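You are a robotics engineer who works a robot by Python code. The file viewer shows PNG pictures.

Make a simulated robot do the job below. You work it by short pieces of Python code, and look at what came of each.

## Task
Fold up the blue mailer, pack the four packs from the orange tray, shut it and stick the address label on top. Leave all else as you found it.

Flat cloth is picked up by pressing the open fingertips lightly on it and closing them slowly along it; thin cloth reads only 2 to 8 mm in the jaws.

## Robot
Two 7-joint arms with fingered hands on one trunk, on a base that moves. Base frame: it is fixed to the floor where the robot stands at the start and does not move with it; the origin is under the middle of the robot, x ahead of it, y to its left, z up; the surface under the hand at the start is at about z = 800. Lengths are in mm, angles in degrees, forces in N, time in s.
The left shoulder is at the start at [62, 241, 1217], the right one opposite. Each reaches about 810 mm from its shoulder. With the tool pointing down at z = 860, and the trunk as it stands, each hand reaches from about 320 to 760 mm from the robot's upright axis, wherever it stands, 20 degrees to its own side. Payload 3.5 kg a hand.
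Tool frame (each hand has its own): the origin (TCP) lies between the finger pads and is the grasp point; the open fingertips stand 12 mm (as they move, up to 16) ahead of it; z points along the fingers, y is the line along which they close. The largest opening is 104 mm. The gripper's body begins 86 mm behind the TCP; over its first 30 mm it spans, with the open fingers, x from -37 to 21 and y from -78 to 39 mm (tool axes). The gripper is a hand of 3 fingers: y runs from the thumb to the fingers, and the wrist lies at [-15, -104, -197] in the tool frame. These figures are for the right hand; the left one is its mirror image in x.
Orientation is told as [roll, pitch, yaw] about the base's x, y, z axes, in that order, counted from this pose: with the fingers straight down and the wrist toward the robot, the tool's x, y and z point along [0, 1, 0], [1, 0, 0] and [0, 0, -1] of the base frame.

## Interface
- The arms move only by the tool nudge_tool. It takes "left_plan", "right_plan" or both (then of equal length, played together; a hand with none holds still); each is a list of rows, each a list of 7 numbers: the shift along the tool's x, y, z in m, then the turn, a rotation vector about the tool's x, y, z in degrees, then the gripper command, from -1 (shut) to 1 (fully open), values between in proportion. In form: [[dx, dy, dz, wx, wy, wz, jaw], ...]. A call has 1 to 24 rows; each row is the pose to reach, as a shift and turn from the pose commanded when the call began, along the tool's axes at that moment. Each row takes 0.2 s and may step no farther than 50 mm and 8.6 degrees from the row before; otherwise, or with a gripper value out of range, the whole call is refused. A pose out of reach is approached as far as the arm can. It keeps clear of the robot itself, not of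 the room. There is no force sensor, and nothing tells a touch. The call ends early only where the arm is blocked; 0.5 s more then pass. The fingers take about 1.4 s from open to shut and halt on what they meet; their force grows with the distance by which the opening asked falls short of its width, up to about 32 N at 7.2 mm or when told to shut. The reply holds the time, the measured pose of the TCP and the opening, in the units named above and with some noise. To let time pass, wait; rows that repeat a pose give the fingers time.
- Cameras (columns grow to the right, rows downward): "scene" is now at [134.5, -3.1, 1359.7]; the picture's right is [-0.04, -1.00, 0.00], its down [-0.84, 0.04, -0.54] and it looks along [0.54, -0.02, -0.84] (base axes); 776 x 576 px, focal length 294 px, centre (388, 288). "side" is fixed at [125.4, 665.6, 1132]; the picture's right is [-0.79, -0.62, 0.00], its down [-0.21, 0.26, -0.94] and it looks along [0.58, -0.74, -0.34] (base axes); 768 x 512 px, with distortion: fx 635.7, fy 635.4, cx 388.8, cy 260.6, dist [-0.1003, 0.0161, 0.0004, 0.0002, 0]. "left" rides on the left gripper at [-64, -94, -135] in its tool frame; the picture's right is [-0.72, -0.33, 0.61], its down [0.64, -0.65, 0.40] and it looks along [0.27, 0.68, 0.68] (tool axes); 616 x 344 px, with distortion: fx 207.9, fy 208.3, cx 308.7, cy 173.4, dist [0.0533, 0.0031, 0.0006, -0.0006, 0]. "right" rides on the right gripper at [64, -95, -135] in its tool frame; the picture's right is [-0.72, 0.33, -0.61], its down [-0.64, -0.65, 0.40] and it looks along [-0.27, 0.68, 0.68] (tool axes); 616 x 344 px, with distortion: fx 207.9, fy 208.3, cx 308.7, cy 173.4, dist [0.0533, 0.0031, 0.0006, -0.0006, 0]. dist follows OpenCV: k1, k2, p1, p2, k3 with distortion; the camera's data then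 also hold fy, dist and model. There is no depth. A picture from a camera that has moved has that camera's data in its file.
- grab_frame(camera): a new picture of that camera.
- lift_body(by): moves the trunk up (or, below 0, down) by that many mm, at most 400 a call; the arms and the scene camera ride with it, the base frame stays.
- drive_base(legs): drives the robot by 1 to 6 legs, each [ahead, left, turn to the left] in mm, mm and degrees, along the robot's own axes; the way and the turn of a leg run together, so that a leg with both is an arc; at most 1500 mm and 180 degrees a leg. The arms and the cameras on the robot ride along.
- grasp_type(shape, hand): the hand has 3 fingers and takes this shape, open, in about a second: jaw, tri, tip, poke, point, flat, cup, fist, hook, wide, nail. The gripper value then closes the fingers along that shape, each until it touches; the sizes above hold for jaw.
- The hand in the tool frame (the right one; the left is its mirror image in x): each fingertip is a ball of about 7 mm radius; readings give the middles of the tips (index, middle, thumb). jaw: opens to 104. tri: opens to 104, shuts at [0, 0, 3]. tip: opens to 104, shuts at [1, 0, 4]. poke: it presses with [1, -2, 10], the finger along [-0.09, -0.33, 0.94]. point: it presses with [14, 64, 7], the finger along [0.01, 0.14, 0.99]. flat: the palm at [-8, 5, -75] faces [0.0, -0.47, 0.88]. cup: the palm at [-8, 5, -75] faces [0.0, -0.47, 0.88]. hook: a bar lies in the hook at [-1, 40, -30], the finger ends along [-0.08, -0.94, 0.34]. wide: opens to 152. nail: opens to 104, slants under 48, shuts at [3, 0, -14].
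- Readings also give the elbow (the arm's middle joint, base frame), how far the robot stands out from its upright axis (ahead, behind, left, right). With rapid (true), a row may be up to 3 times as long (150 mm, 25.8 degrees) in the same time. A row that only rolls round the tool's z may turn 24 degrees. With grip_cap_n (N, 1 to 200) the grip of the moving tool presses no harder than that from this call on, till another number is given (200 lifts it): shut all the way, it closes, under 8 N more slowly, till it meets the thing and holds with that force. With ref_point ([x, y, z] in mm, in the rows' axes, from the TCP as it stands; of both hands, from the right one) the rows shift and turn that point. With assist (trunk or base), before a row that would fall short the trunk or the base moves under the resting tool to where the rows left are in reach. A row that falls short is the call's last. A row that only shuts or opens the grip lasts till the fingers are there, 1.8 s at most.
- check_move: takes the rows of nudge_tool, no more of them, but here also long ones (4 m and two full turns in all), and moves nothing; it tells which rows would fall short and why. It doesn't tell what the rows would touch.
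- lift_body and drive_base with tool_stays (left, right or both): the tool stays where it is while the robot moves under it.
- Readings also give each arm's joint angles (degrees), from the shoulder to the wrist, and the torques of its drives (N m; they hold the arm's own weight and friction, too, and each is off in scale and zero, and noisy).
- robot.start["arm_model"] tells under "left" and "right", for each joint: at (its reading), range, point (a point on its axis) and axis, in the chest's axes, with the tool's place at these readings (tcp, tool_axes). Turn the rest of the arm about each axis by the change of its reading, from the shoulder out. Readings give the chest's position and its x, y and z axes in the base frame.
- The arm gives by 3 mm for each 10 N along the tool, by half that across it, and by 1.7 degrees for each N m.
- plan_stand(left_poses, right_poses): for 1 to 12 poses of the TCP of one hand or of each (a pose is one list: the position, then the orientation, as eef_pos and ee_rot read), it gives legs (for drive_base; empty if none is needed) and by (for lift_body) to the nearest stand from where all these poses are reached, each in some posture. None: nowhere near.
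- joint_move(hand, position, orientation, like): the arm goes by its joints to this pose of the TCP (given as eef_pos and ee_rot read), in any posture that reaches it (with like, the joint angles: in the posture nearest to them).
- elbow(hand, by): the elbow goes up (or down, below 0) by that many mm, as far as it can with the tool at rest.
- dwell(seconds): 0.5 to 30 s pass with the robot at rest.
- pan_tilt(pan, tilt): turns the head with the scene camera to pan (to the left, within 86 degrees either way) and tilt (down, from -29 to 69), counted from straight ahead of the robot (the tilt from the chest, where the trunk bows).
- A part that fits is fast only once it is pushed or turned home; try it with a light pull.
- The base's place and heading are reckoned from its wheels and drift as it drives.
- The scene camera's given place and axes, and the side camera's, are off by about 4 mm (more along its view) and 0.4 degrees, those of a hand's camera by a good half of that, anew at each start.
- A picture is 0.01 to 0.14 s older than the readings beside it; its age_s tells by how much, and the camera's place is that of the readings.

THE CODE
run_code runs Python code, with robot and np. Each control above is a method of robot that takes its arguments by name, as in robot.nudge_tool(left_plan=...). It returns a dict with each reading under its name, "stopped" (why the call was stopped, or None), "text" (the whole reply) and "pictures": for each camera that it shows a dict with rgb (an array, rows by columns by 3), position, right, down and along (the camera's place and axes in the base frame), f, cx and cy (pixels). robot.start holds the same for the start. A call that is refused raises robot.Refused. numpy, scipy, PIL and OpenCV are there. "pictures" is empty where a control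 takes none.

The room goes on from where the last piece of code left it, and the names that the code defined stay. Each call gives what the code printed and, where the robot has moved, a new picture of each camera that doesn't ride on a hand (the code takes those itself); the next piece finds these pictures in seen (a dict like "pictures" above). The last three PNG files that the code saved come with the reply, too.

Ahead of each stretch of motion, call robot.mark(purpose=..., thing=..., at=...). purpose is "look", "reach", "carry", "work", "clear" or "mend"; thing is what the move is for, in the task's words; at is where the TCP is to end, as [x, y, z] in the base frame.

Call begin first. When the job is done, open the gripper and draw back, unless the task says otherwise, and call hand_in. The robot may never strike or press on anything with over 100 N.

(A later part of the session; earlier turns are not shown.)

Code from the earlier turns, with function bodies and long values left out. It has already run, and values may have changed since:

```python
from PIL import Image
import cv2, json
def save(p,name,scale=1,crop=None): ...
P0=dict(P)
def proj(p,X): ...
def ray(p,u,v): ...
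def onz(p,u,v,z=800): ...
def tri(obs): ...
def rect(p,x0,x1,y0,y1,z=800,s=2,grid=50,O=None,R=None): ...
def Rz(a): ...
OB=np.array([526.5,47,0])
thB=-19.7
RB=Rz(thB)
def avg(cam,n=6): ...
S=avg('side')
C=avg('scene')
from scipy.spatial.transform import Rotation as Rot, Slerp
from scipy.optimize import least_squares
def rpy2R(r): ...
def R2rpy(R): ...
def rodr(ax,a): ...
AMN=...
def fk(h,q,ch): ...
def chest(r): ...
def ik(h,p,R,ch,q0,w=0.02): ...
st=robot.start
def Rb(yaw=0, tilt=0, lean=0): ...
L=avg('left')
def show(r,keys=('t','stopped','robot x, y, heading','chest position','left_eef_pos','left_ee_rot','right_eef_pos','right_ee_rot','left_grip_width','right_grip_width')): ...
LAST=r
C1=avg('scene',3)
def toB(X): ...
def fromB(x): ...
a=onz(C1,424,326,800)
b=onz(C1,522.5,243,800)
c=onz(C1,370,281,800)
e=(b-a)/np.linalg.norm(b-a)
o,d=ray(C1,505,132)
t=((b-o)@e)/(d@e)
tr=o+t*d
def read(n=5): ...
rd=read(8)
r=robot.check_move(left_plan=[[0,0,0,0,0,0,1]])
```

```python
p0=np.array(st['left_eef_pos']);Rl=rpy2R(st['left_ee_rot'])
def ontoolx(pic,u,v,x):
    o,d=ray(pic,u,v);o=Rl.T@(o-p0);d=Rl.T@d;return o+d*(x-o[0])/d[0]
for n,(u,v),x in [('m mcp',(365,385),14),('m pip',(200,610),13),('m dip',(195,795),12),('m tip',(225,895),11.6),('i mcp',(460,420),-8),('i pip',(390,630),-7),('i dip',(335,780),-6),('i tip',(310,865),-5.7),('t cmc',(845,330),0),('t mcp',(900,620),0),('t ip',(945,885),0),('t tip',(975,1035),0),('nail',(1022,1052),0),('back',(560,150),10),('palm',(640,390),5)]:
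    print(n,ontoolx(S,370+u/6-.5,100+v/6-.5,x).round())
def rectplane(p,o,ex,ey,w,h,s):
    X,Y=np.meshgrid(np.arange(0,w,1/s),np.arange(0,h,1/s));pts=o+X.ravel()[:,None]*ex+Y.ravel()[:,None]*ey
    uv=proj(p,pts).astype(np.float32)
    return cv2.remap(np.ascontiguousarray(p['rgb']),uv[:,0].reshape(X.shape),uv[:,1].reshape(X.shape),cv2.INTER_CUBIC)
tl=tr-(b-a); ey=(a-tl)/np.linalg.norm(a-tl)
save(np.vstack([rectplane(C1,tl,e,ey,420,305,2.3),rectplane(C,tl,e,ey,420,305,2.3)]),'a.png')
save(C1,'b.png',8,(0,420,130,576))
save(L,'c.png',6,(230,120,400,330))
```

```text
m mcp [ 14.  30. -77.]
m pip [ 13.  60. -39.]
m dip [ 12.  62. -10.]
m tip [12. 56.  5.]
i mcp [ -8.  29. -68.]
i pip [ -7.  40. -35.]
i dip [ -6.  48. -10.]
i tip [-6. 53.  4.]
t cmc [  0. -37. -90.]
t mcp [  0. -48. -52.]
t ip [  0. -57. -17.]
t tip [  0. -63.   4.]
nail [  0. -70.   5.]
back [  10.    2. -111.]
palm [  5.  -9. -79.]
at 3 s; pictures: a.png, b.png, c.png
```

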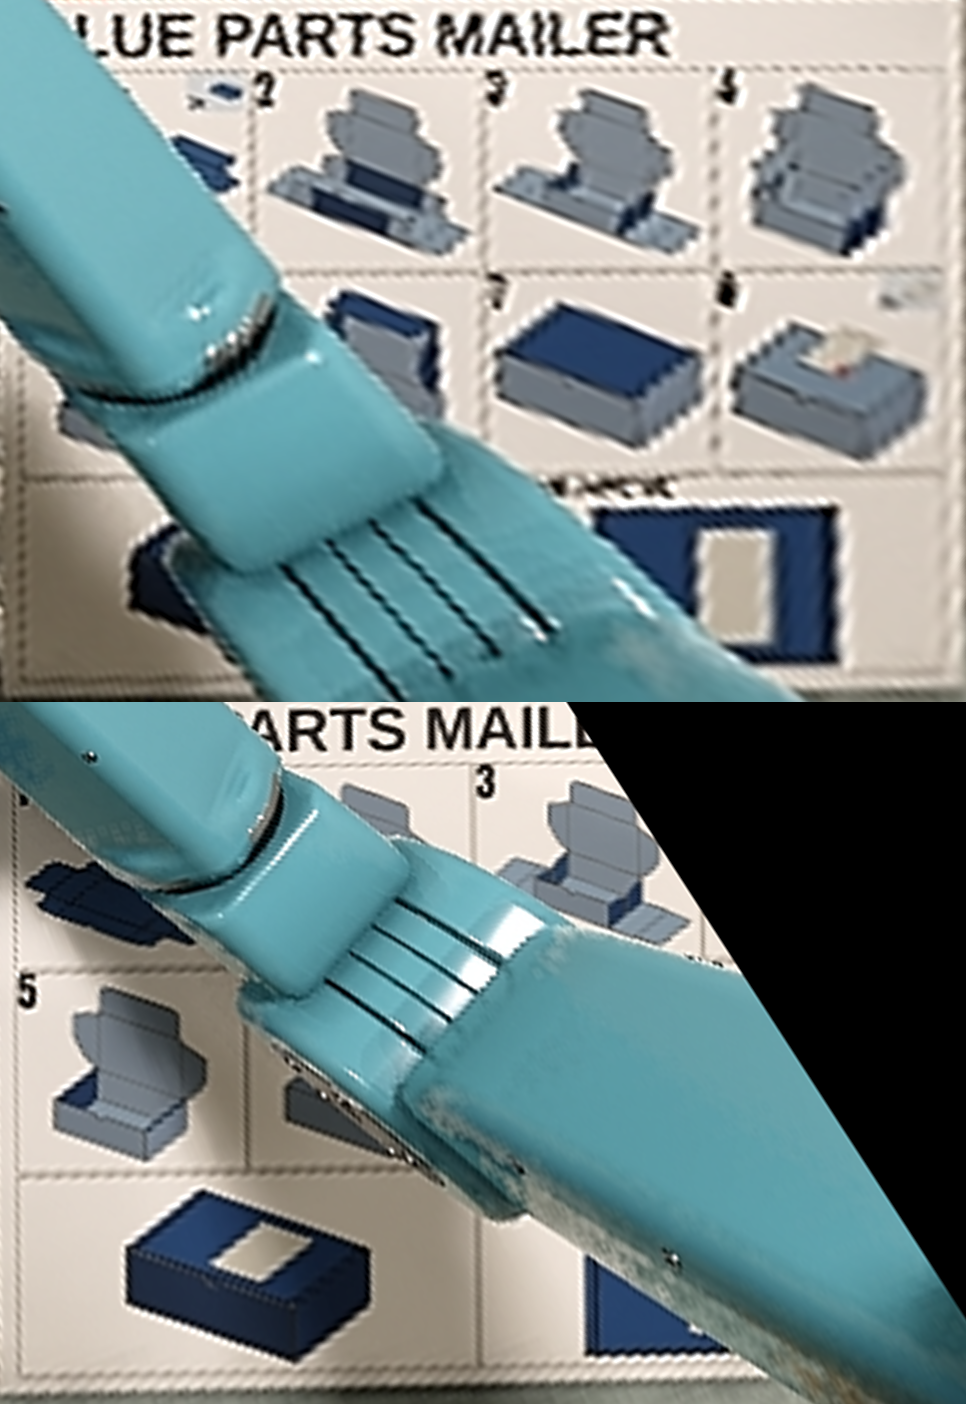

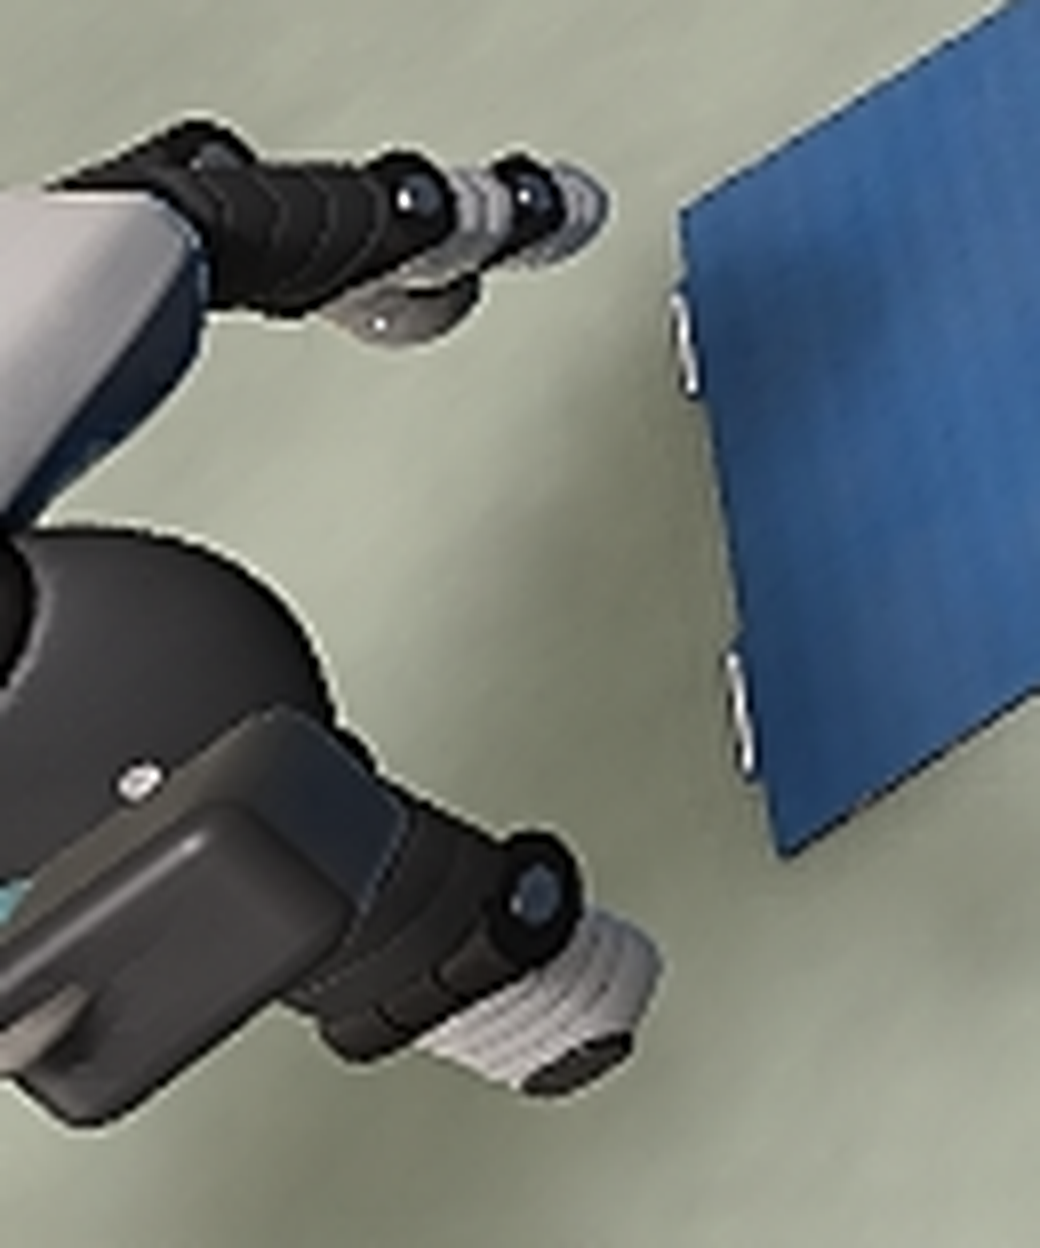

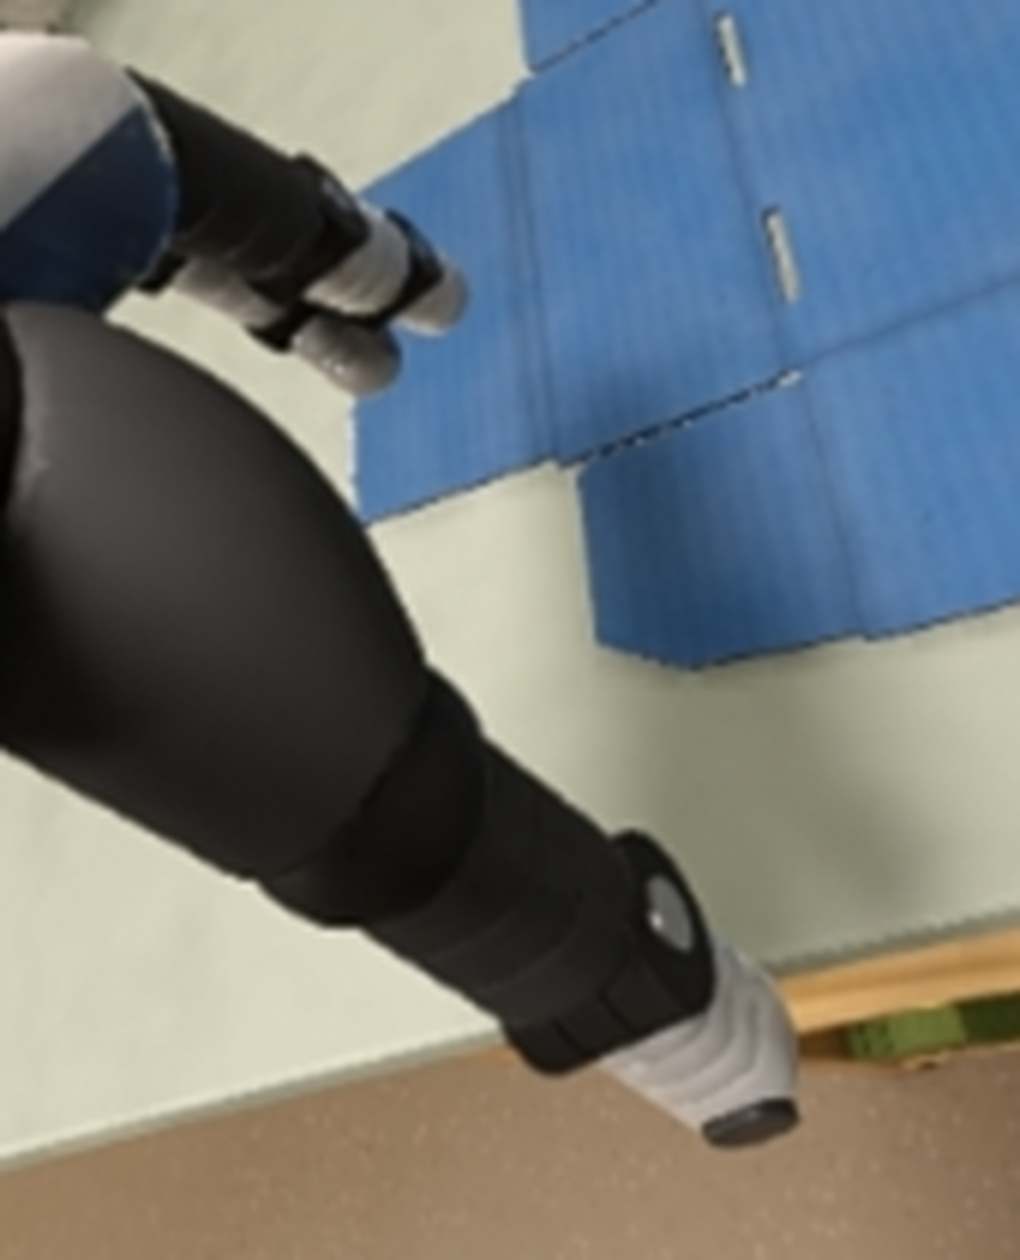

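```python
ZT=800.
def Rax(ax,a): return Rot.from_rotvec(np.radians(a)*np.array(ax,float)).as_matrix()
def polys(A):
    g=lambda k:A.get(k,0.)
    out={}
    def T(o,R,pts): return np.array([o+R@np.array([x,y,0.]) for x,y in pts])
    o0=np.array([0,0,ZT+1.5])
    out['floor']=T(o0,np.eye(3),[(-76,-120.3),(76,-120.3),(76,120.3),(-76,120.3)])
    for nm,sg in [('f',-1),('b',1)]:
        R=Rax([0,-sg,0],g(nm));o=o0+[sg*76,0,0]
        out[nm]=T(o,R,[(0,-118),(sg*75,-118),(sg*75,118),(0,118)])
        for sn,sv in [('l',1),('r',-1)]:
            Re=R@Rax([sv,0,0],g(nm+sn));oe=o+R@[0,sv*118,0]
            out[nm+sn]=T(oe,Re,[(sg*2.5,0),(sg*2.5,sv*68),(sg*6,sv*72),(sg*57,sv*72),(sg*69.5,sv*47),(sg*73,0)])
        if nm=='b':
            ol=o+R@[75,0,0];Rl_=R@Rax([0,-1,0],g('lid'))
            out['lid']=T(ol,Rl_,[(0,-109.5),(149,-109.5),(149,109.5),(0,109.5)])
            for sn,sv in [('l',1),('r',-1)]:
                out['d'+sn]=T(ol+Rl_@[0,sv*109.5,0],Rl_@Rax([sv,0,0],g('d'+sn)),[(2,0),(3,sv*8),(9,sv*20),(24,sv*37),(44,sv*53),(64,sv*65.5),(119,sv*65.5),(141,0)])
            out['tuck']=T(ol+Rl_@[149,0,0],Rl_@Rax([0,-1,0],g('tuck')),[(0,-104.5),(52,-104.5),(63,-100),(68,-88),(68,88),(63,100),(52,104.5),(0,104.5)])
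    for sn,sv in [('l',1),('r',-1)]:
        R=Rax([sv,0,0],g('o'+sn));o=o0+[0,sv*120.3,0]
        out['o'+sn]=T(o,R,[(-76.5,0),(-76.5,sv*76.7),(76.5,sv*76.7),(76.5,0)])
        o=o+R@[0,sv*76.7,0];R=R@Rax([sv,0,0],g('i'+sn)/2);o2=o+R@[0,sv*6.5,0];R=R@Rax([sv,0,0],g('i'+sn)/2)
        out['i'+sn]=T(o2,R,[(-72.5,0),(-70,sv*72.5),(70,sv*72.5),(72.5,0)])
    return out
def overlay(p,A,scale=2,crop=None,keys=None,pts=None,col=(255,255,0)):
    im=Image.fromarray(p['rgb']); c=crop or (0,0,im.width,im.height)
    im=np.array(im.crop(c).resize((int((c[2]-c[0])*scale),int((c[3]-c[1])*scale)),Image.LANCZOS))
    tf=lambda X:(proj(p,X@RB.T+OB)+.5-[c[0],c[1]]-PIX)*scale-.5
    for k,pl in polys(A).items():
        if keys and k not in keys: continue
        for i in range(len(pl)):
            seg=np.linspace(pl[i],pl[(i+1)%len(pl)],8);uv=tf(seg)
            if np.abs(uv).max()<6000: cv2.polylines(im,[(uv*8).astype(np.int32)],False,col,1,cv2.LINE_AA,3)
    if pts is not None:
        for uv in tf(np.atleast_2d(np.array(pts,float))): cv2.drawMarker(im,tuple(int(round(x)) for x in uv),(255,0,0),0,11,1)
    return im
PIX=0.0
def blue(p):
    a=p['rgb'].astype(np.float32); return (a[...,2]-a[...,0])/(a.sum(2)+20)
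from scipy.ndimage import map_coordinates
def fitflat(p,keys,A={},rng=8):
    # outline fit of flat panels: returns du,dv,dth in the mailer's frame
    B_=blue(p);pts=[];ns=[];ds=[]
    for k,pl in polys(A).items():
        if k not in keys: continue
        c=pl.mean(0)
        for i in range(len(pl)):
            a_,b_=pl[i],pl[(i+1)%len(pl)];Ln=np.linalg.norm(b_-a_)
            if Ln<15: continue
            t=(b_-a_)/Ln;n=np.array([t[1],-t[0],0]);n*=np.sign(n@(a_-c))
            for s in np.arange(5,Ln-4,4):
                q=a_+s*t; ss=np.arange(-rng,rng+.01,.25);uv=proj(p,(q+ss[:,None]*n)@RB.T+OB)
                if uv.min()<2 or uv[:,0].max()>B_.shape[1]-3 or uv[:,1].max()>B_.shape[0]-3: continue
                v=map_coordinates(B_,[uv[:,1],uv[:,0]],order=1)
                if v[:6].mean()<0.12 or v[-6:].mean()>0.02 or v[-6:].mean()<-0.08: continue
                th=(v[:6].mean()+v[-6:].mean())/2; j=np.argmax(v<th)
                pts.append(q);ns.append(n);ds.append(ss[j]-.125)
    pts,ns,ds=map(np.array,(pts,ns,ds))
    J=np.c_[ns[:,0],ns[:,1],np.radians(1)*(pts[:,0]*ns[:,1]-pts[:,1]*ns[:,0]),np.ones(len(ds))]
    s=least_squares(lambda x:np.r_[J@x-ds,0.5*x[3]],np.zeros(4),loss='soft_l1',f_scale=.5)
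    return s.x.round(2),len(ds),np.std(s.fun).round(2)
ALL=list(polys({}))
Lc=avg('left',2);Rc=avg('right',2)
for n,p in [('C',C),('S',S),('L0',L),('R0',P0['right']),('C1',C1),('L',Lc),('R',Rc)]: print(n,fitflat(p,ALL))
save(overlay(Lc,{},2.3),'a.png');save(overlay(Rc,{},2.3),'b.png')
```

```text
C (array([0.03, 0.09, 0.12, 0.71]), 423, np.float64(0.81))
S (array([-3.09, -0.39, -0.23,  0.16]), 369, np.float64(1.46))
L0 (array([0.97, 1.89, 0.03, 0.14]), 205, np.float64(1.02))
R0 (array([-0.37, -0.86,  0.08,  0.34]), 219, np.float64(0.49))
C1 (array([ 2.  , -0.7 , -0.5 ,  0.85]), 353, np.float64(0.76))
L (array([ 3.75, -0.89, -0.63,  0.94]), 130, np.float64(0.63))
R (array([ 1.44, -2.13, -0.46,  0.6 ]), 112, np.float64(0.45))
at 3 s; pictures: a.png, b.png
```

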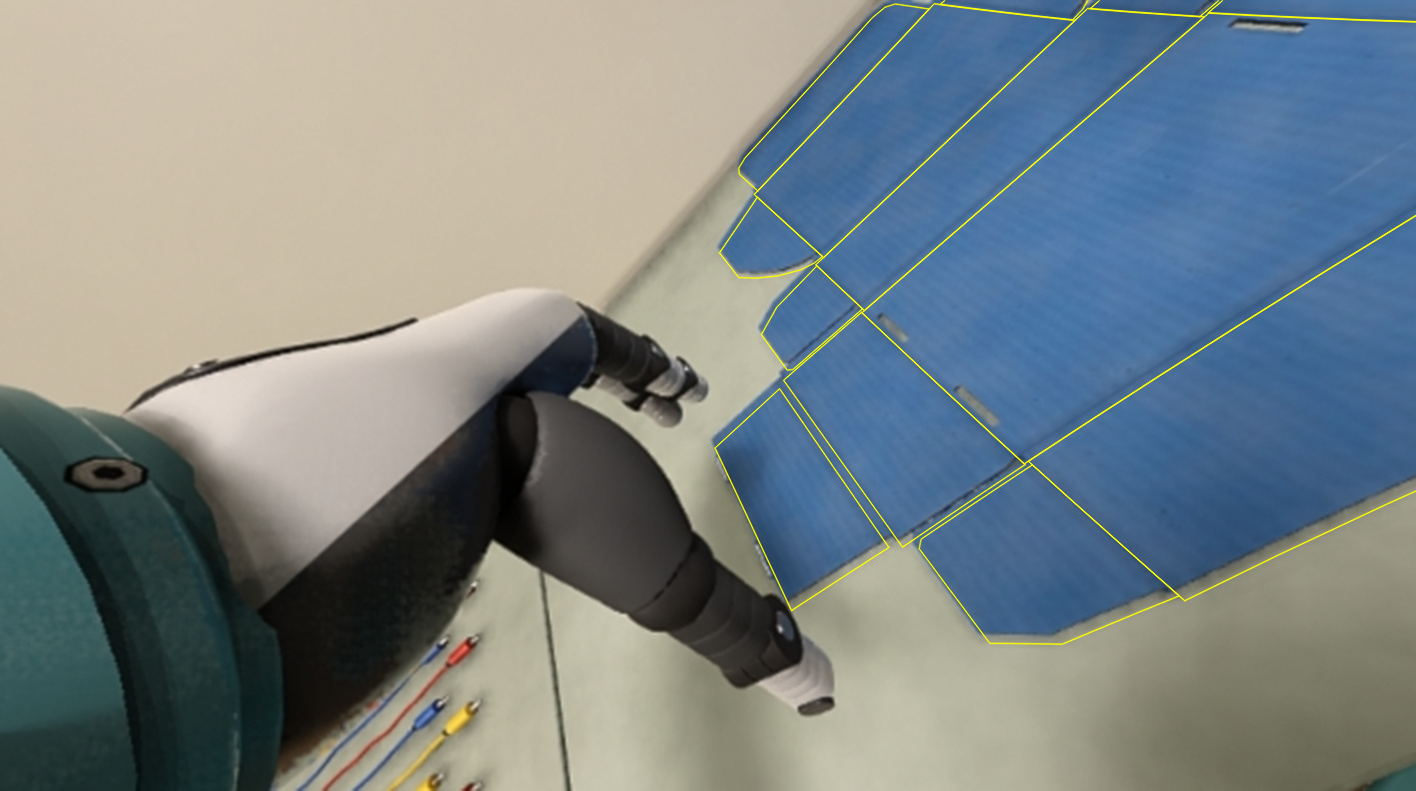

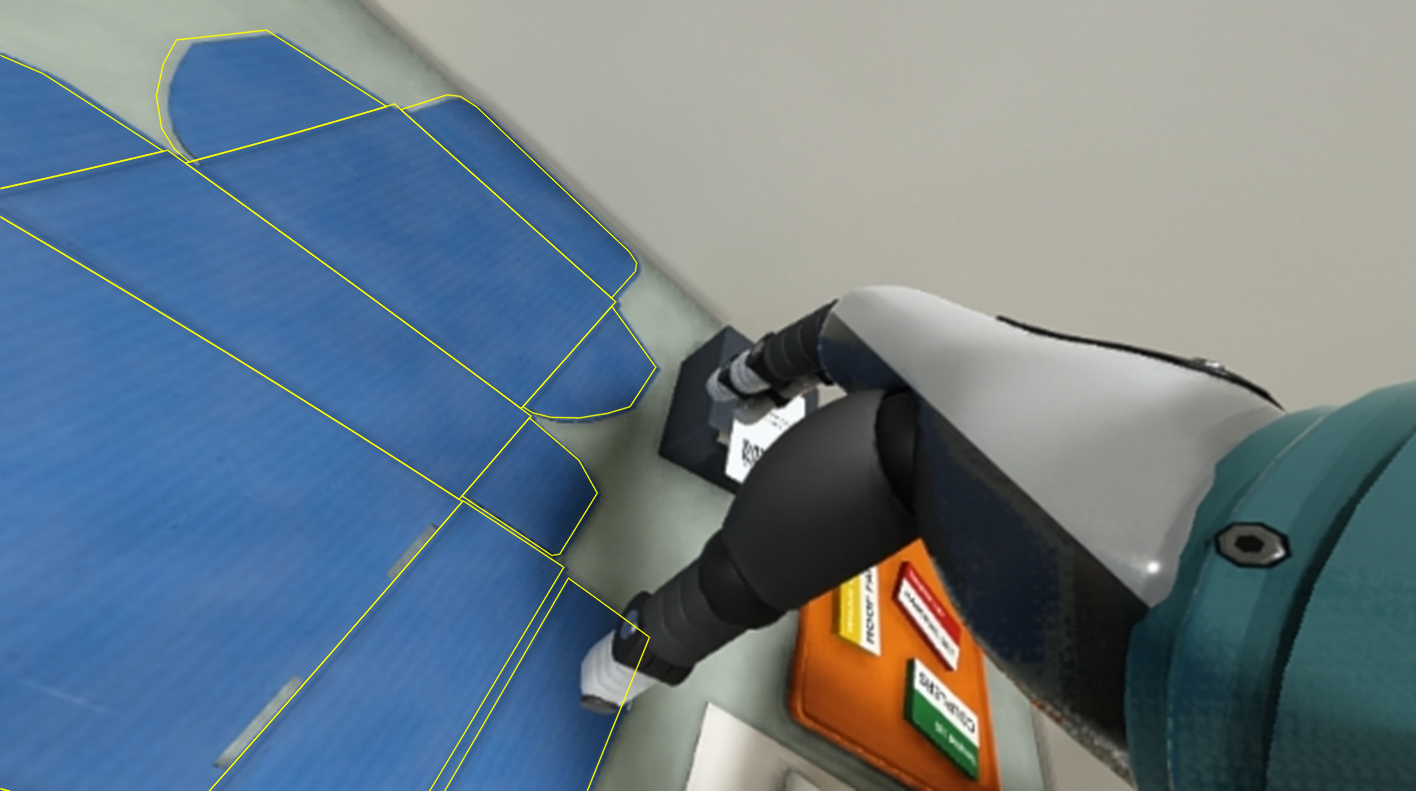

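```python
def updB(du,dv,dth):
    global OB,RB,thB
    OB=OB+RB@np.array([du,dv,0]);thB+=dth;RB=Rz(thB);print('B',OB.round(1),round(thB,2))
updB(2.3,-1.2,-0.53)
HS=['left','right']
CMD={h:[np.array(LAST[h+'_eef_pos'],float),rpy2R(LAST[h+'_ee_rot']),1.0] for h in HS}
def jw(w): return float(np.clip(2*w/104-1,-1,1))
def pose(pt,yaw=0,tilt=0,lean=0,w=104,tip=(0,0,0),R=None):
    # pt: (u,v,height over the table) in the mailer's frame of the tool point 'tip'
    R=RB@(Rb(yaw,tilt,lean) if R is None else R)
    return [fromB([pt[0],pt[1],pt[2]+ZT])-R@np.array(tip,float),R,jw(w)]
from scipy.interpolate import PchipInterpolator
from scipy.spatial.transform import RotationSpline
def dist(a,b,v=40,w=7.5): return max(np.linalg.norm(a[0]-b[0])/v,np.degrees(Rot.from_matrix(a[1].T@b[1]).magnitude())/w)
def path(start,wps,v=36,w=7.0,n=None,ease=True):
    W=[start]+list(wps);s=np.r_[0,np.cumsum([max(dist(W[i],W[i+1],v,w),1e-2) for i in range(len(W)-1)])]
    fp=PchipInterpolator(s,[x[0] for x in W]);fj=PchipInterpolator(s,[x[2] for x in W]);fr=Slerp(s,Rot.from_matrix([x[1] for x in W]))
    N=n or max(1,int(np.ceil(s[-1]+(1 if ease and s[-1]>1.5 else 0))))
    while True:
        k=np.arange(1,N+1);wt=np.ones(N)
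        if ease and N>=3: wt[0]=wt[-1]=.5
        t=np.minimum(np.cumsum(wt)/wt.sum()*s[-1],s[-1])
        out=[[fp(x),fr(x).as_matrix(),float(np.clip(fj(x),-1,1))] for x in t]
        if max(dist(a,b,49,8.5) for a,b in zip([start]+out[:-1],out))<=1: return out
        N+=1
def rows(start,ps):
    p,R,_=start
    return [[*map(float,R.T@(q[0]-p)/1000),*map(float,np.degrees(Rot.from_matrix(R.T@q[1]).as_rotvec())),float(q[2])] for q in ps]
def meas(h,r=None):
    r=r or LAST; return np.array(r[h+'_eef_pos'],float),rpy2R(r[h+'_ee_rot'])
def tipsB(h,r=None):
    r=r or LAST;p,R=meas(h,r);return np.array([toB(p+R@np.array(t))-[0,0,ZT] for t in r[h+'_fingertips']])
def report(hs=HS):
    for h in hs:
        p,R=meas(h);print(h,'tcp',(toB(p)-[0,0,ZT]).round(1),'err',(RB.T@(p-CMD[h][0])).round(1),'rot',(RB.T@np.degrees(Rot.from_matrix(R@CMD[h][1].T).as_rotvec())).round(1),'w',LAST[h+'_grip_width'],'tips',tipsB(h).round(1).tolist(),'q',np.round(LAST[h+'_joint angles']).tolist())
def run(left=None,right=None,quiet=False,**kw):
    global LAST
    PS={h:list(p) for h,p in (('left',left),('right',right)) if p}
    N=max(len(p) for p in PS.values())
    for h in PS: PS[h]+= [PS[h][-1]]*(N-len(PS[h]))
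    nch=int(np.ceil(N/24));sz=int(np.ceil(N/nch))
    for i in range(0,N,sz):
        r=robot.nudge_tool(**{h+'_plan':rows(CMD[h],PS[h][i:i+sz]) for h in PS},**kw);LAST=r
        for h in PS: CMD[h]=list(PS[h][min(i+sz,N)-1])
        if r['stopped']:
            print('STOPPED',r['stopped']);report(list(PS));raise RuntimeError('stopped')
    extra=[l for l in r['text'].split('\n') if not any(l.startswith(k) for k in ('t:','left_','right_','trunk travel','robot x','stands','chest','head'))]
    if extra: print(extra)
    if not quiet: print('t',r['t']);report()
    return r
def check(left=None,right=None):
    for h,ps in (('left',left),('right',right)):
        if ps:
            idx=np.unique(np.linspace(0,len(ps)-1,min(24,len(ps))).round().astype(int))
            print(h,len(ps),robot.check_move(**{h+'_plan':rows(CMD[h],[ps[i] for i in idx])})['text'].split('\n')[:-1])
def mark(purpose,thing,ps): robot.mark(purpose=purpose,thing=thing,at=[round(float(x),1) for x in (ps[-1][0] if isinstance(ps[-1],list) else ps[0])])
def survey(h,L_,ch=None):
    ch=ch or chest(LAST);q=np.array(LAST[h+'_joint angles'])
    for n,ps in L_:
        q,e,er=ik(h,ps[0],ps[1],ch,q);pts=fk(h,q,ch)[2]
        print(h,n,q.round(),round(e,1),round(er,1),'elbow',(toB(pts[3])-[0,0,ZT]).round(),'wrist',(toB(pts[5])-[0,0,ZT]).round())
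TH=(0,-29,-10)
survey('left',[('front0',pose((-158,70,7),-15,20,tip=TH)),('front90',pose((-80,70,70),-15,20,tip=TH)),('front120',pose((-45,70,60),-15,10,tip=TH)),('dust',pose((197,170,7),-50,15,tip=TH)),('dust2',pose((207,110,40),-80,0)),('dust3',pose((-20,110,115),-80,0,-30)),('side',pose((0,283,7),-70,20,tip=TH)),('sidetop',pose((0,120,150),-80,0,tip=TH)),('pinch',pose((0,117,30),-85,0))])
survey('right',[('hold',pose((10,-50,12),80,0)),('hold2',pose((-15,-10,12),35,0))])
print(toB(chest(LAST)[0]),toB(np.r_[LAST['robot x, y, heading'][:2],0]))
```

```text
B [528.3  45.1   0. ] -20.23
left front0 [ -9.  19. -42. 126. -30. -53.  40.] 0.0 0.0 elbow [-478.  320.  131.] wrist [-284.  120.  157.]
left front90 [  8.  16. -39. 127. -14. -66.  31.] 0.0 0.0 elbow [-392.  306.  123.] wrist [-206.  120.  220.]
left front120 [ 18.  13. -37. 117.  -3. -75.  27.] 0.0 0.0 elbow [-338.  287.  129.] wrist [-144.  112.  231.]
left dust [ 67.   5. -16.  11.  72. -47. -82.] 15.7 1.7 elbow [-144.  254.  291.] wrist [111. 268. 174.]
left dust2 [ 75.   0. -26.  11.  62. -66. -86.] 43.8 5.8 elbow [-128.  226.  330.] wrist [139. 215. 250.]
left dust3 [  79.   -0.  -27.    4.   69. -101.  -71.] 47.6 6.5 elbow [-124.  224.  348.] wrist [140. 228. 253.]
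left side [  61.   22.  -15.    4.   87.  -85. -116.] 54.0 7.7 elbow [-172.  343.  275.] wrist [ 33. 449. 117.]
left sidetop [ 44.  15. -23.  96.  59. -98. -40.] 0.0 0.0 elbow [-217.  305.  200.] wrist [  2. 197. 337.]
left pinch [ 36.  17. -25.  86.  59. -87. -58.] 0.0 0.0 elbow [-253.  317.  176.] wrist [  6. 222. 227.]
right hold [ 41.  14. -38.  80.  58. -74. -47.] 0.0 0.0 elbow [-232. -299.  184.] wrist [   7. -155.  209.]
right hold2 [ 22.   1. -33.  99.  10. -75.   0.] 0.0 0.0 elbow [-314. -234.  133.] wrist [-92. -82. 209.]
[-438.32908614   -2.51998425 1219.3       ] [-475.877791    -0.6911147    0.       ]
at 3 s; pictures: none, as the robot has not moved
```

```python
for h in HS: AMN[h]['rg'][3,0]=14
def sync(r,hs=HS):
    global LAST
    LAST=r
    for h in hs: CMD[h][0],CMD[h][1]=meas(h,r)
mark('reach','blue mailer',pose((-158,70,30),-15,20,tip=TH))
r=robot.lift_body(by=-55); sync(r); show(r); print(r['chest axes'],toB(chest(r)[0]))
r=robot.pan_tilt(pan=0,tilt=55); LAST=r
r=robot.grasp_type(shape='nail',hand='left'); LAST=r; report(); print(r['left_fingertips'])
```

```text
{'t': 4.7, 'stopped': None, 'robot x, y, heading': [81.4, 209.0, -20.1], 'chest position': [130.5, 188.5, 1164.7], 'left_eef_pos': [523.5, 271.2, 887.0], 'left_ee_rot': [0.2, 1.6, -20.4], 'right_eef_pos': [520.6, -137.3, 933.5], 'right_ee_rot': [-0.1, 0.0, -20.2], 'left_grip_width': 103.9, 'right_grip_width': 103.6}
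[[0.9258, -0.3412, -0.1625], [0.3458, 0.9383, 0.0], [0.1525, -0.0562, 0.9867]] [-422.81181259   -2.98282495 1164.7       ]
left tcp [-82.4 210.6  86.5] err [ 0.3  0.1 -0.5] rot [ 0.1  0.1 -0. ] w 103.0 tips [[-25.1, 209.7, 81.3], [-83.4, 219.0, 131.4], [-140.8, 211.0, 85.9]] q [17.0, 20.0, -12.0, 144.0, 12.0, -112.0, 25.0]
right tcp [  56.3 -173.8  133.1] err [ 0.4 -0.  -0.4] rot [0. 0. 0.] w 103.6 tips [[113.7, -167.8, 130.0], [115.0, -185.2, 129.2], [-3.5, -173.9, 131.4]] q [47.0, 19.0, -26.0, 115.0, 18.0, -106.0, 32.0]
[[-0.8, 57.4, 3.5], [8.6, -2.4, -44.8], [0.2, -58.4, 2.3]]
at 7 s; pictures: scene, side
```

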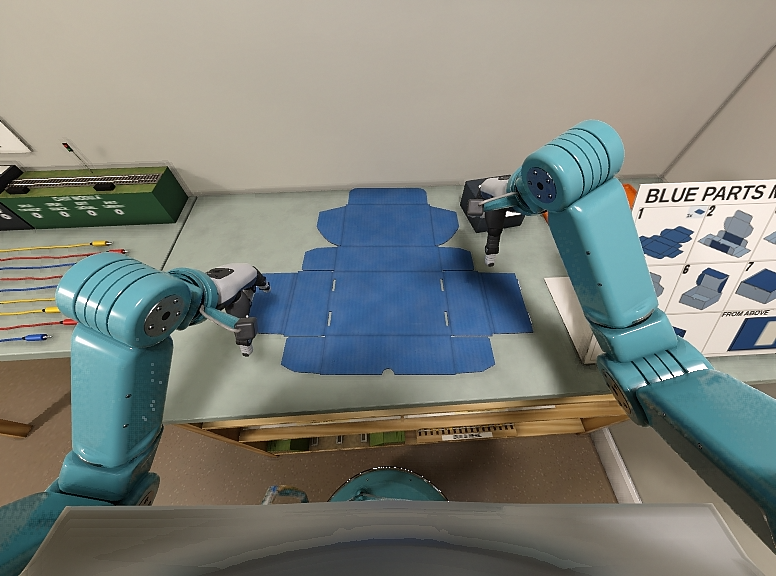

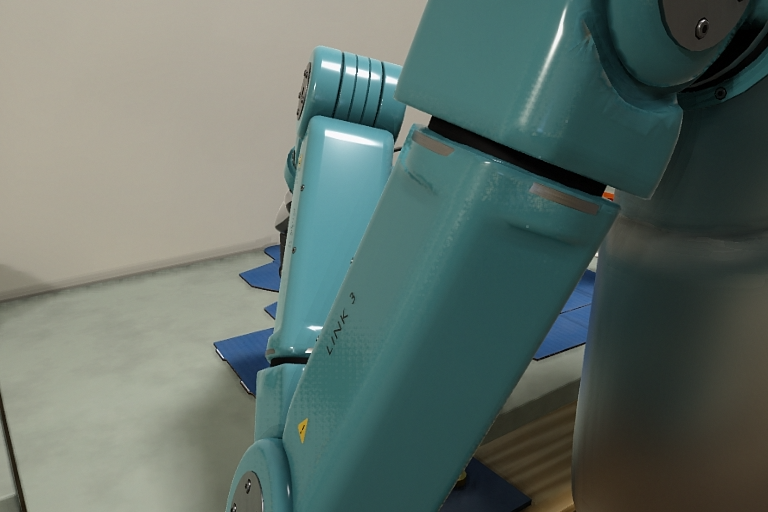

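```python
def survey(h,L_,ch=None):
    ch=ch or chest(LAST);q0=np.array(LAST[h+'_joint angles'])
    for n,ps in L_:
        q,e,er=ik(h,ps[0],ps[1],ch,q0);pts=fk(h,q,ch)[2]
        print(h,n,q.round(),round(e,1),round(er,1),'elbow',(toB(pts[3])-[0,0,ZT]).round(),'wrist',(toB(pts[5])-[0,0,ZT]).round())
survey('left',[('front0',pose((-158,60,7),-15,20,tip=TH)),('front90',pose((-80,60,70),-15,20,tip=TH)),('front120',pose((-45,60,60),-15,10,tip=TH)),('dust',pose((197,170,7),-50,15,tip=TH)),('dust2',pose((207,110,40),-80,0,15)),('dust3',pose((-20,110,115),-80,0,40)),('side',pose((0,283,7),-70,20,tip=TH)),('sidetop',pose((0,120,150),-80,0,tip=TH)),('pinch',pose((0,117,30),-85,0))])
survey('right',[('hold',pose((15,-50,12),80,0)),('hold2',pose((-15,-10,12),35,0))])
pl=path(CMD['left'],[pose((-140,130,45),-10,12,w=60,tip=TH),pose((-164,60,22),-15,20,w=42,tip=TH)])
pr=path(CMD['right'],[pose((25,-70,60),55,0),pose((15,-50,28),80,0)])
check(pl,pr)
```

```text
left front0 [ -4.  19. -47. 137. -30. -66.  36.] 0.0 0.0 elbow [-453.  317.   73.] wrist [-284.  110.  157.]
left front90 [ 13.  12. -40. 135. -14. -79.  27.] 0.0 0.0 elbow [-361.  284.   65.] wrist [-206.  110.  220.]
left front120 [ 23.   8. -36. 125.  -4. -88.  23.] 0.0 0.0 elbow [-311.  262.   74.] wrist [-144.  102.  231.]
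left dust [ 62.   3.   1.  37.  47. -62. -66.] 0.1 0.0 elbow [-147.  256.  200.] wrist [131. 273. 168.]
left dust2 [ 70.  -1.  -9.  35.  41. -73. -83.] 0.1 0.0 elbow [-126.  230.  238.] wrist [153. 207. 234.]
left dust3 [ 30.  32. -32. 136.  33. -77. -38.] 0.0 0.0 elbow [-287.  384.  123.] wrist [-152.  193.  276.]
left side [ 27.  16.  16.  87.  68. -98. -73.] 0.0 0.0 elbow [-291.  328.   95.] wrist [-32. 415. 157.]
left sidetop [  49.    7.  -14.  103.   55. -112.  -37.] 0.0 0.0 elbow [-191.  268.  147.] wrist [  2. 197. 337.]
left pinch [  37.   12.  -14.   96.   54. -101.  -55.] 0.0 0.0 elbow [-240.  291.  112.] wrist [  6. 222. 227.]
right hold [ 42.  11. -31.  90.  53. -86. -43.] 0.0 0.0 elbow [-219. -289.  125.] wrist [  12. -155.  209.]
right hold2 [ 36.  12. -46. 110.  18. -82.  18.] 0.0 0.0 elbow [-251. -287.  103.] wrist [-92. -82. 209.]
left 6 ['left hand would fall short: row 1, 2, 3, 4, 5, 6 (row 1: joint 4 at its end (1 is at the shoulder); short by 14.0 mm and 2.0 degrees; the last pose is in reach with the trunk moved by 50.0 mm; with assist the robot looks for a place from which the rows are in reach)']
right 13 ['every row is in reach']
at 7 s; pictures: scene, side
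```

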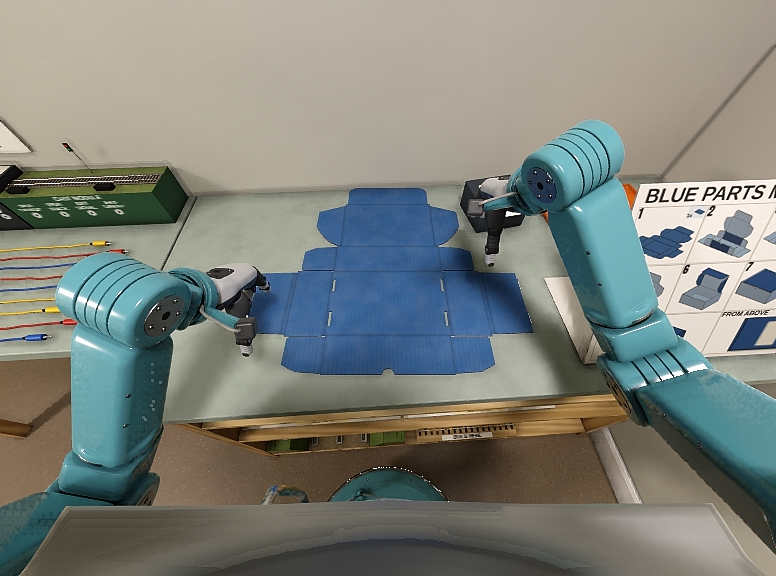

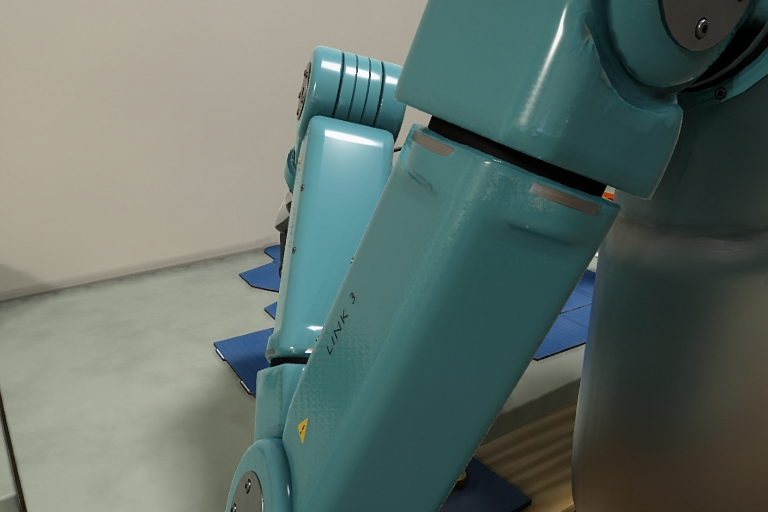

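```python
def qs(h,ps,ch=None,step=1):
    ch=ch or chest(LAST);q=np.array(LAST[h+'_joint angles']);out=[]
    for p_ in ps[::step]:
        q,e,er=ik(h,p_[0],p_[1],ch,q);out.append(np.r_[q,e])
    return np.array(out).round()
pl=path(CMD['left'],[pose((-75,150,45),0,3,w=80,tip=TH),pose((-115,70,28),0,11,w=50,tip=TH),pose((-164,28,20),0,20,w=42,tip=TH)])
pr=path(CMD['right'],[pose((25,-90,60),55,0,w=80),pose((15,-68,26),80,0,w=64)])
print(qs('left',pl))
arc=[pose((-76-80*np.cos(np.radians(t)),28,6+76*np.sin(np.radians(t))),0,20,w=42,tip=TH) for t in range(0,121,15)]
print(qs('left',arc))
check(pl+arc,pr)
```

```text
[[  16.   19.  -15.  141.    8. -108.   25.    0.]
 [  15.   17.  -21.  136.    2. -101.   27.    0.]
 [  15.   15.  -26.  133.   -3.  -96.   29.    0.]
 [  14.   12.  -32.  132.  -11.  -93.   32.    0.]
 [  10.   10.  -39.  133.  -21.  -90.   35.    0.]
 [   6.    9.  -47.  133.  -31.  -87.   39.    0.]
 [   2.    9.  -55.  132.  -43.  -84.   45.    0.]
 [   0.    9.  -59.  131.  -49.  -82.   48.    0.]]
[[  4.  12. -61. 129. -47. -83.  53.   0.]
 [  5.  10. -60. 131. -46. -86.  50.   0.]
 [  7.   9. -59. 133. -44. -89.  46.   0.]
 [ 10.   7. -58. 134. -42. -91.  43.   0.]
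 [ 13.   5. -55. 133. -39. -92.  41.   0.]
 [ 16.   3. -53. 132. -36. -93.  39.   0.]
 [ 18.   3. -50. 129. -33. -92.  39.   0.]
 [ 21.   2. -48. 126. -31. -90.  39.   0.]
 [ 22.   2. -46. 122. -29. -87.  39.   0.]]
left 17 ["left hand would fall short: row 7, 8, 9, 10, 11, 12, 13 (row 7: the arm would meet the robot's body; short by 19.0 mm and 3.0 degrees; another posture of the arm reaches the last pose; with assist the robot looks for a place from which the rows are in reach)"]
right 13 ['every row is in reach']
at 7 s; pictures: scene, side
```

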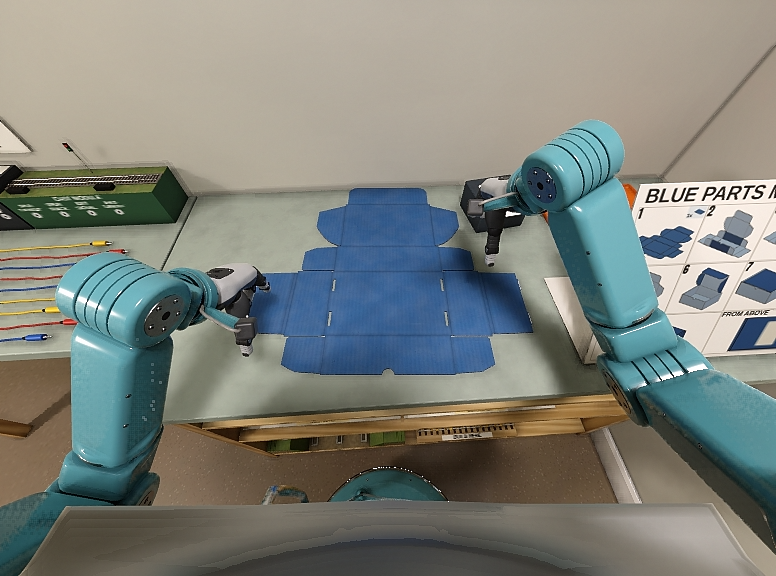

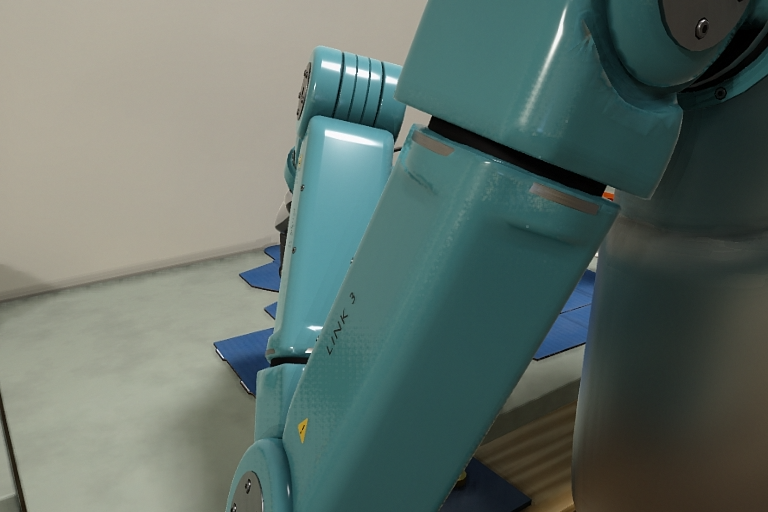

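```python
for v,yaw,tilt in [(30,-35,15),(30,-25,12),(30,-45,20),(45,-20,10),(20,-30,8),(60,-15,10)]:
    pl=path(CMD['left'],[pose((-75,150,45),yaw*.3,3,w=80,tip=TH),pose((-115,v+42,28),yaw*.7,tilt*.6,w=50,tip=TH),pose((-162,v,16),yaw,tilt,w=42,tip=TH)])
    arc=[pose((-76-80*np.cos(np.radians(t)),v,6+76*np.sin(np.radians(t))),yaw,tilt,w=42,tip=TH) for t in range(0,121,15)]
    print(v,yaw,tilt,qs('left',pl+arc)[:,3].max());check(pl+arc)
```

```text
30 -35 15 142.0
left 18 ['every row is in reach']
30 -25 12 141.0
left 17 ['every row is in reach']
30 -45 20 141.0
left 18 ['every row is in reach']
45 -20 10 141.0
left 17 ['every row is in reach']
20 -30 8 142.0
left 18 ['every row is in reach']
60 -15 10 142.0
left 17 ['every row is in reach']
at 7 s; pictures: scene, side
```

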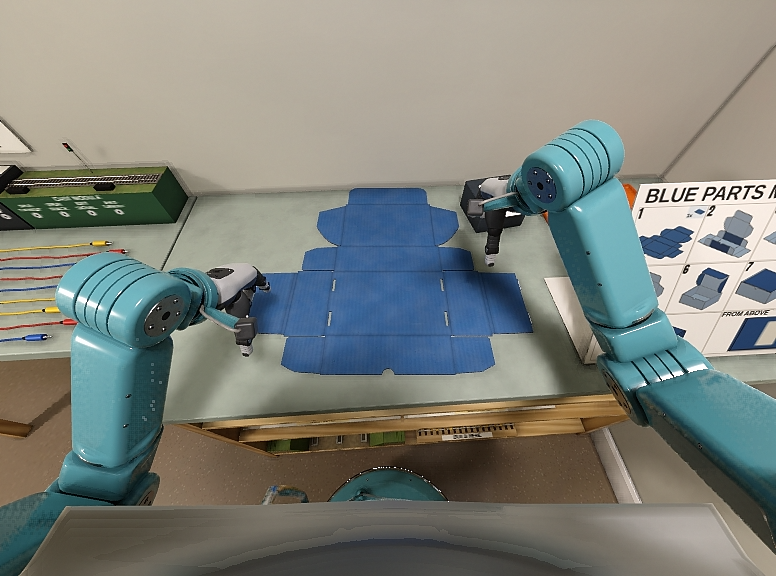

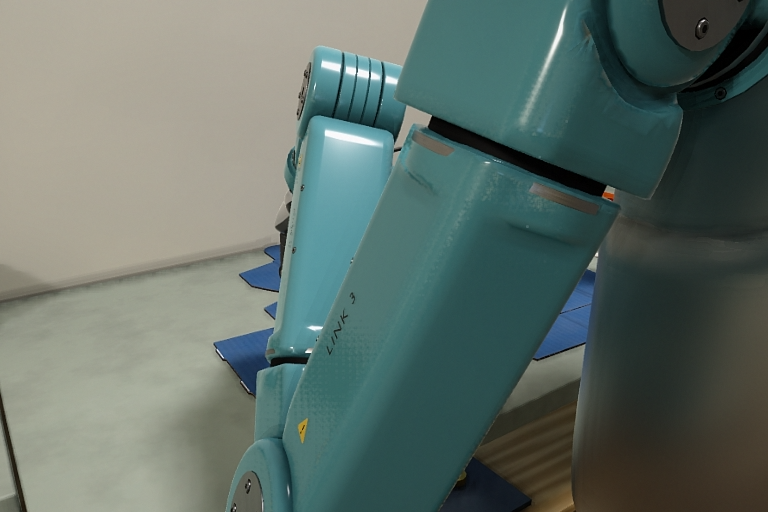

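```python
pl=path(CMD['left'],[pose((-75,150,48),-6,3,w=80,tip=TH),pose((-115,87,32),-13,6,w=50,tip=TH),pose((-162,45,20),-18,10,w=40,tip=TH)],n=13)
pr=path(CMD['right'],[pose((25,-90,60),55,0,w=80),pose((15,-68,22),80,0,w=64)])
mark('reach','front wall of the blue mailer',pl)
run(pl,pr); print(LAST['left_fingertips'],LAST['right_fingertips'])
Lc=avg('left',3);Rc=avg('right',2);Cc=avg('scene',3)
for n,p in [('L',Lc),('R',Rc),('C',Cc)]: print(n,fitflat(p,ALL))
save(overlay(Lc,{},6,(220,120,420,300),pts=tipsB('left')+[0,0,ZT]),'a.png')
save(overlay(Cc,{},6,(260,260,480,420),pts=tipsB('left')+[0,0,ZT]),'b.png')
save(Rc,'c.png',2.3)
```

```text
["left joints allow a turn about the tool's z of: [290.0, 0.0]", "right joints allow a turn about the tool's z of: [130.0, -140.0]"]
t 10.2
left tcp [-133.9   33.6   16. ] err [-0.7 -2.1  0.8] rot [-0.   0.3  0.2] w 40.4 tips [[-111.2, 24.7, 35.0], [-142.9, 45.4, 61.4], [-162.9, 42.2, 26.0]] q [3.0, 12.0, -47.0, 137.0, -19.0, -83.0, 27.0]
right tcp [ 14.2 -66.3  21.6] err [-0.8  1.7 -0.4] rot [-0.  -0.2  0. ] w 65.1 tips [[15.3, -26.1, 17.9], [32.1, -29.5, 17.9], [7.5, -106.4, 18.9]] q [46.0, 19.0, -38.0, 92.0, 62.0, -82.0, -39.0]
[[-1.5, 27.2, -14.6], [8.5, -4.3, -46.8], [-0.6, -28.1, -14.9]] [[5.9, 39.7, 3.7], [-11.2, 39.3, 3.7], [-0.3, -40.7, 2.7]]
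L (array([ 1.25,  0.51, -0.1 ,  0.67]), 178, np.float64(1.66))
R (array([-0.55, -3.95,  0.09,  0.2 ]), 131, np.float64(1.64))
C (array([-0.12, -1.79, -0.  ,  0.97]), 375, np.float64(1.44))
at 10 s; pictures: scene, side, a.png, b.png, c.png
```

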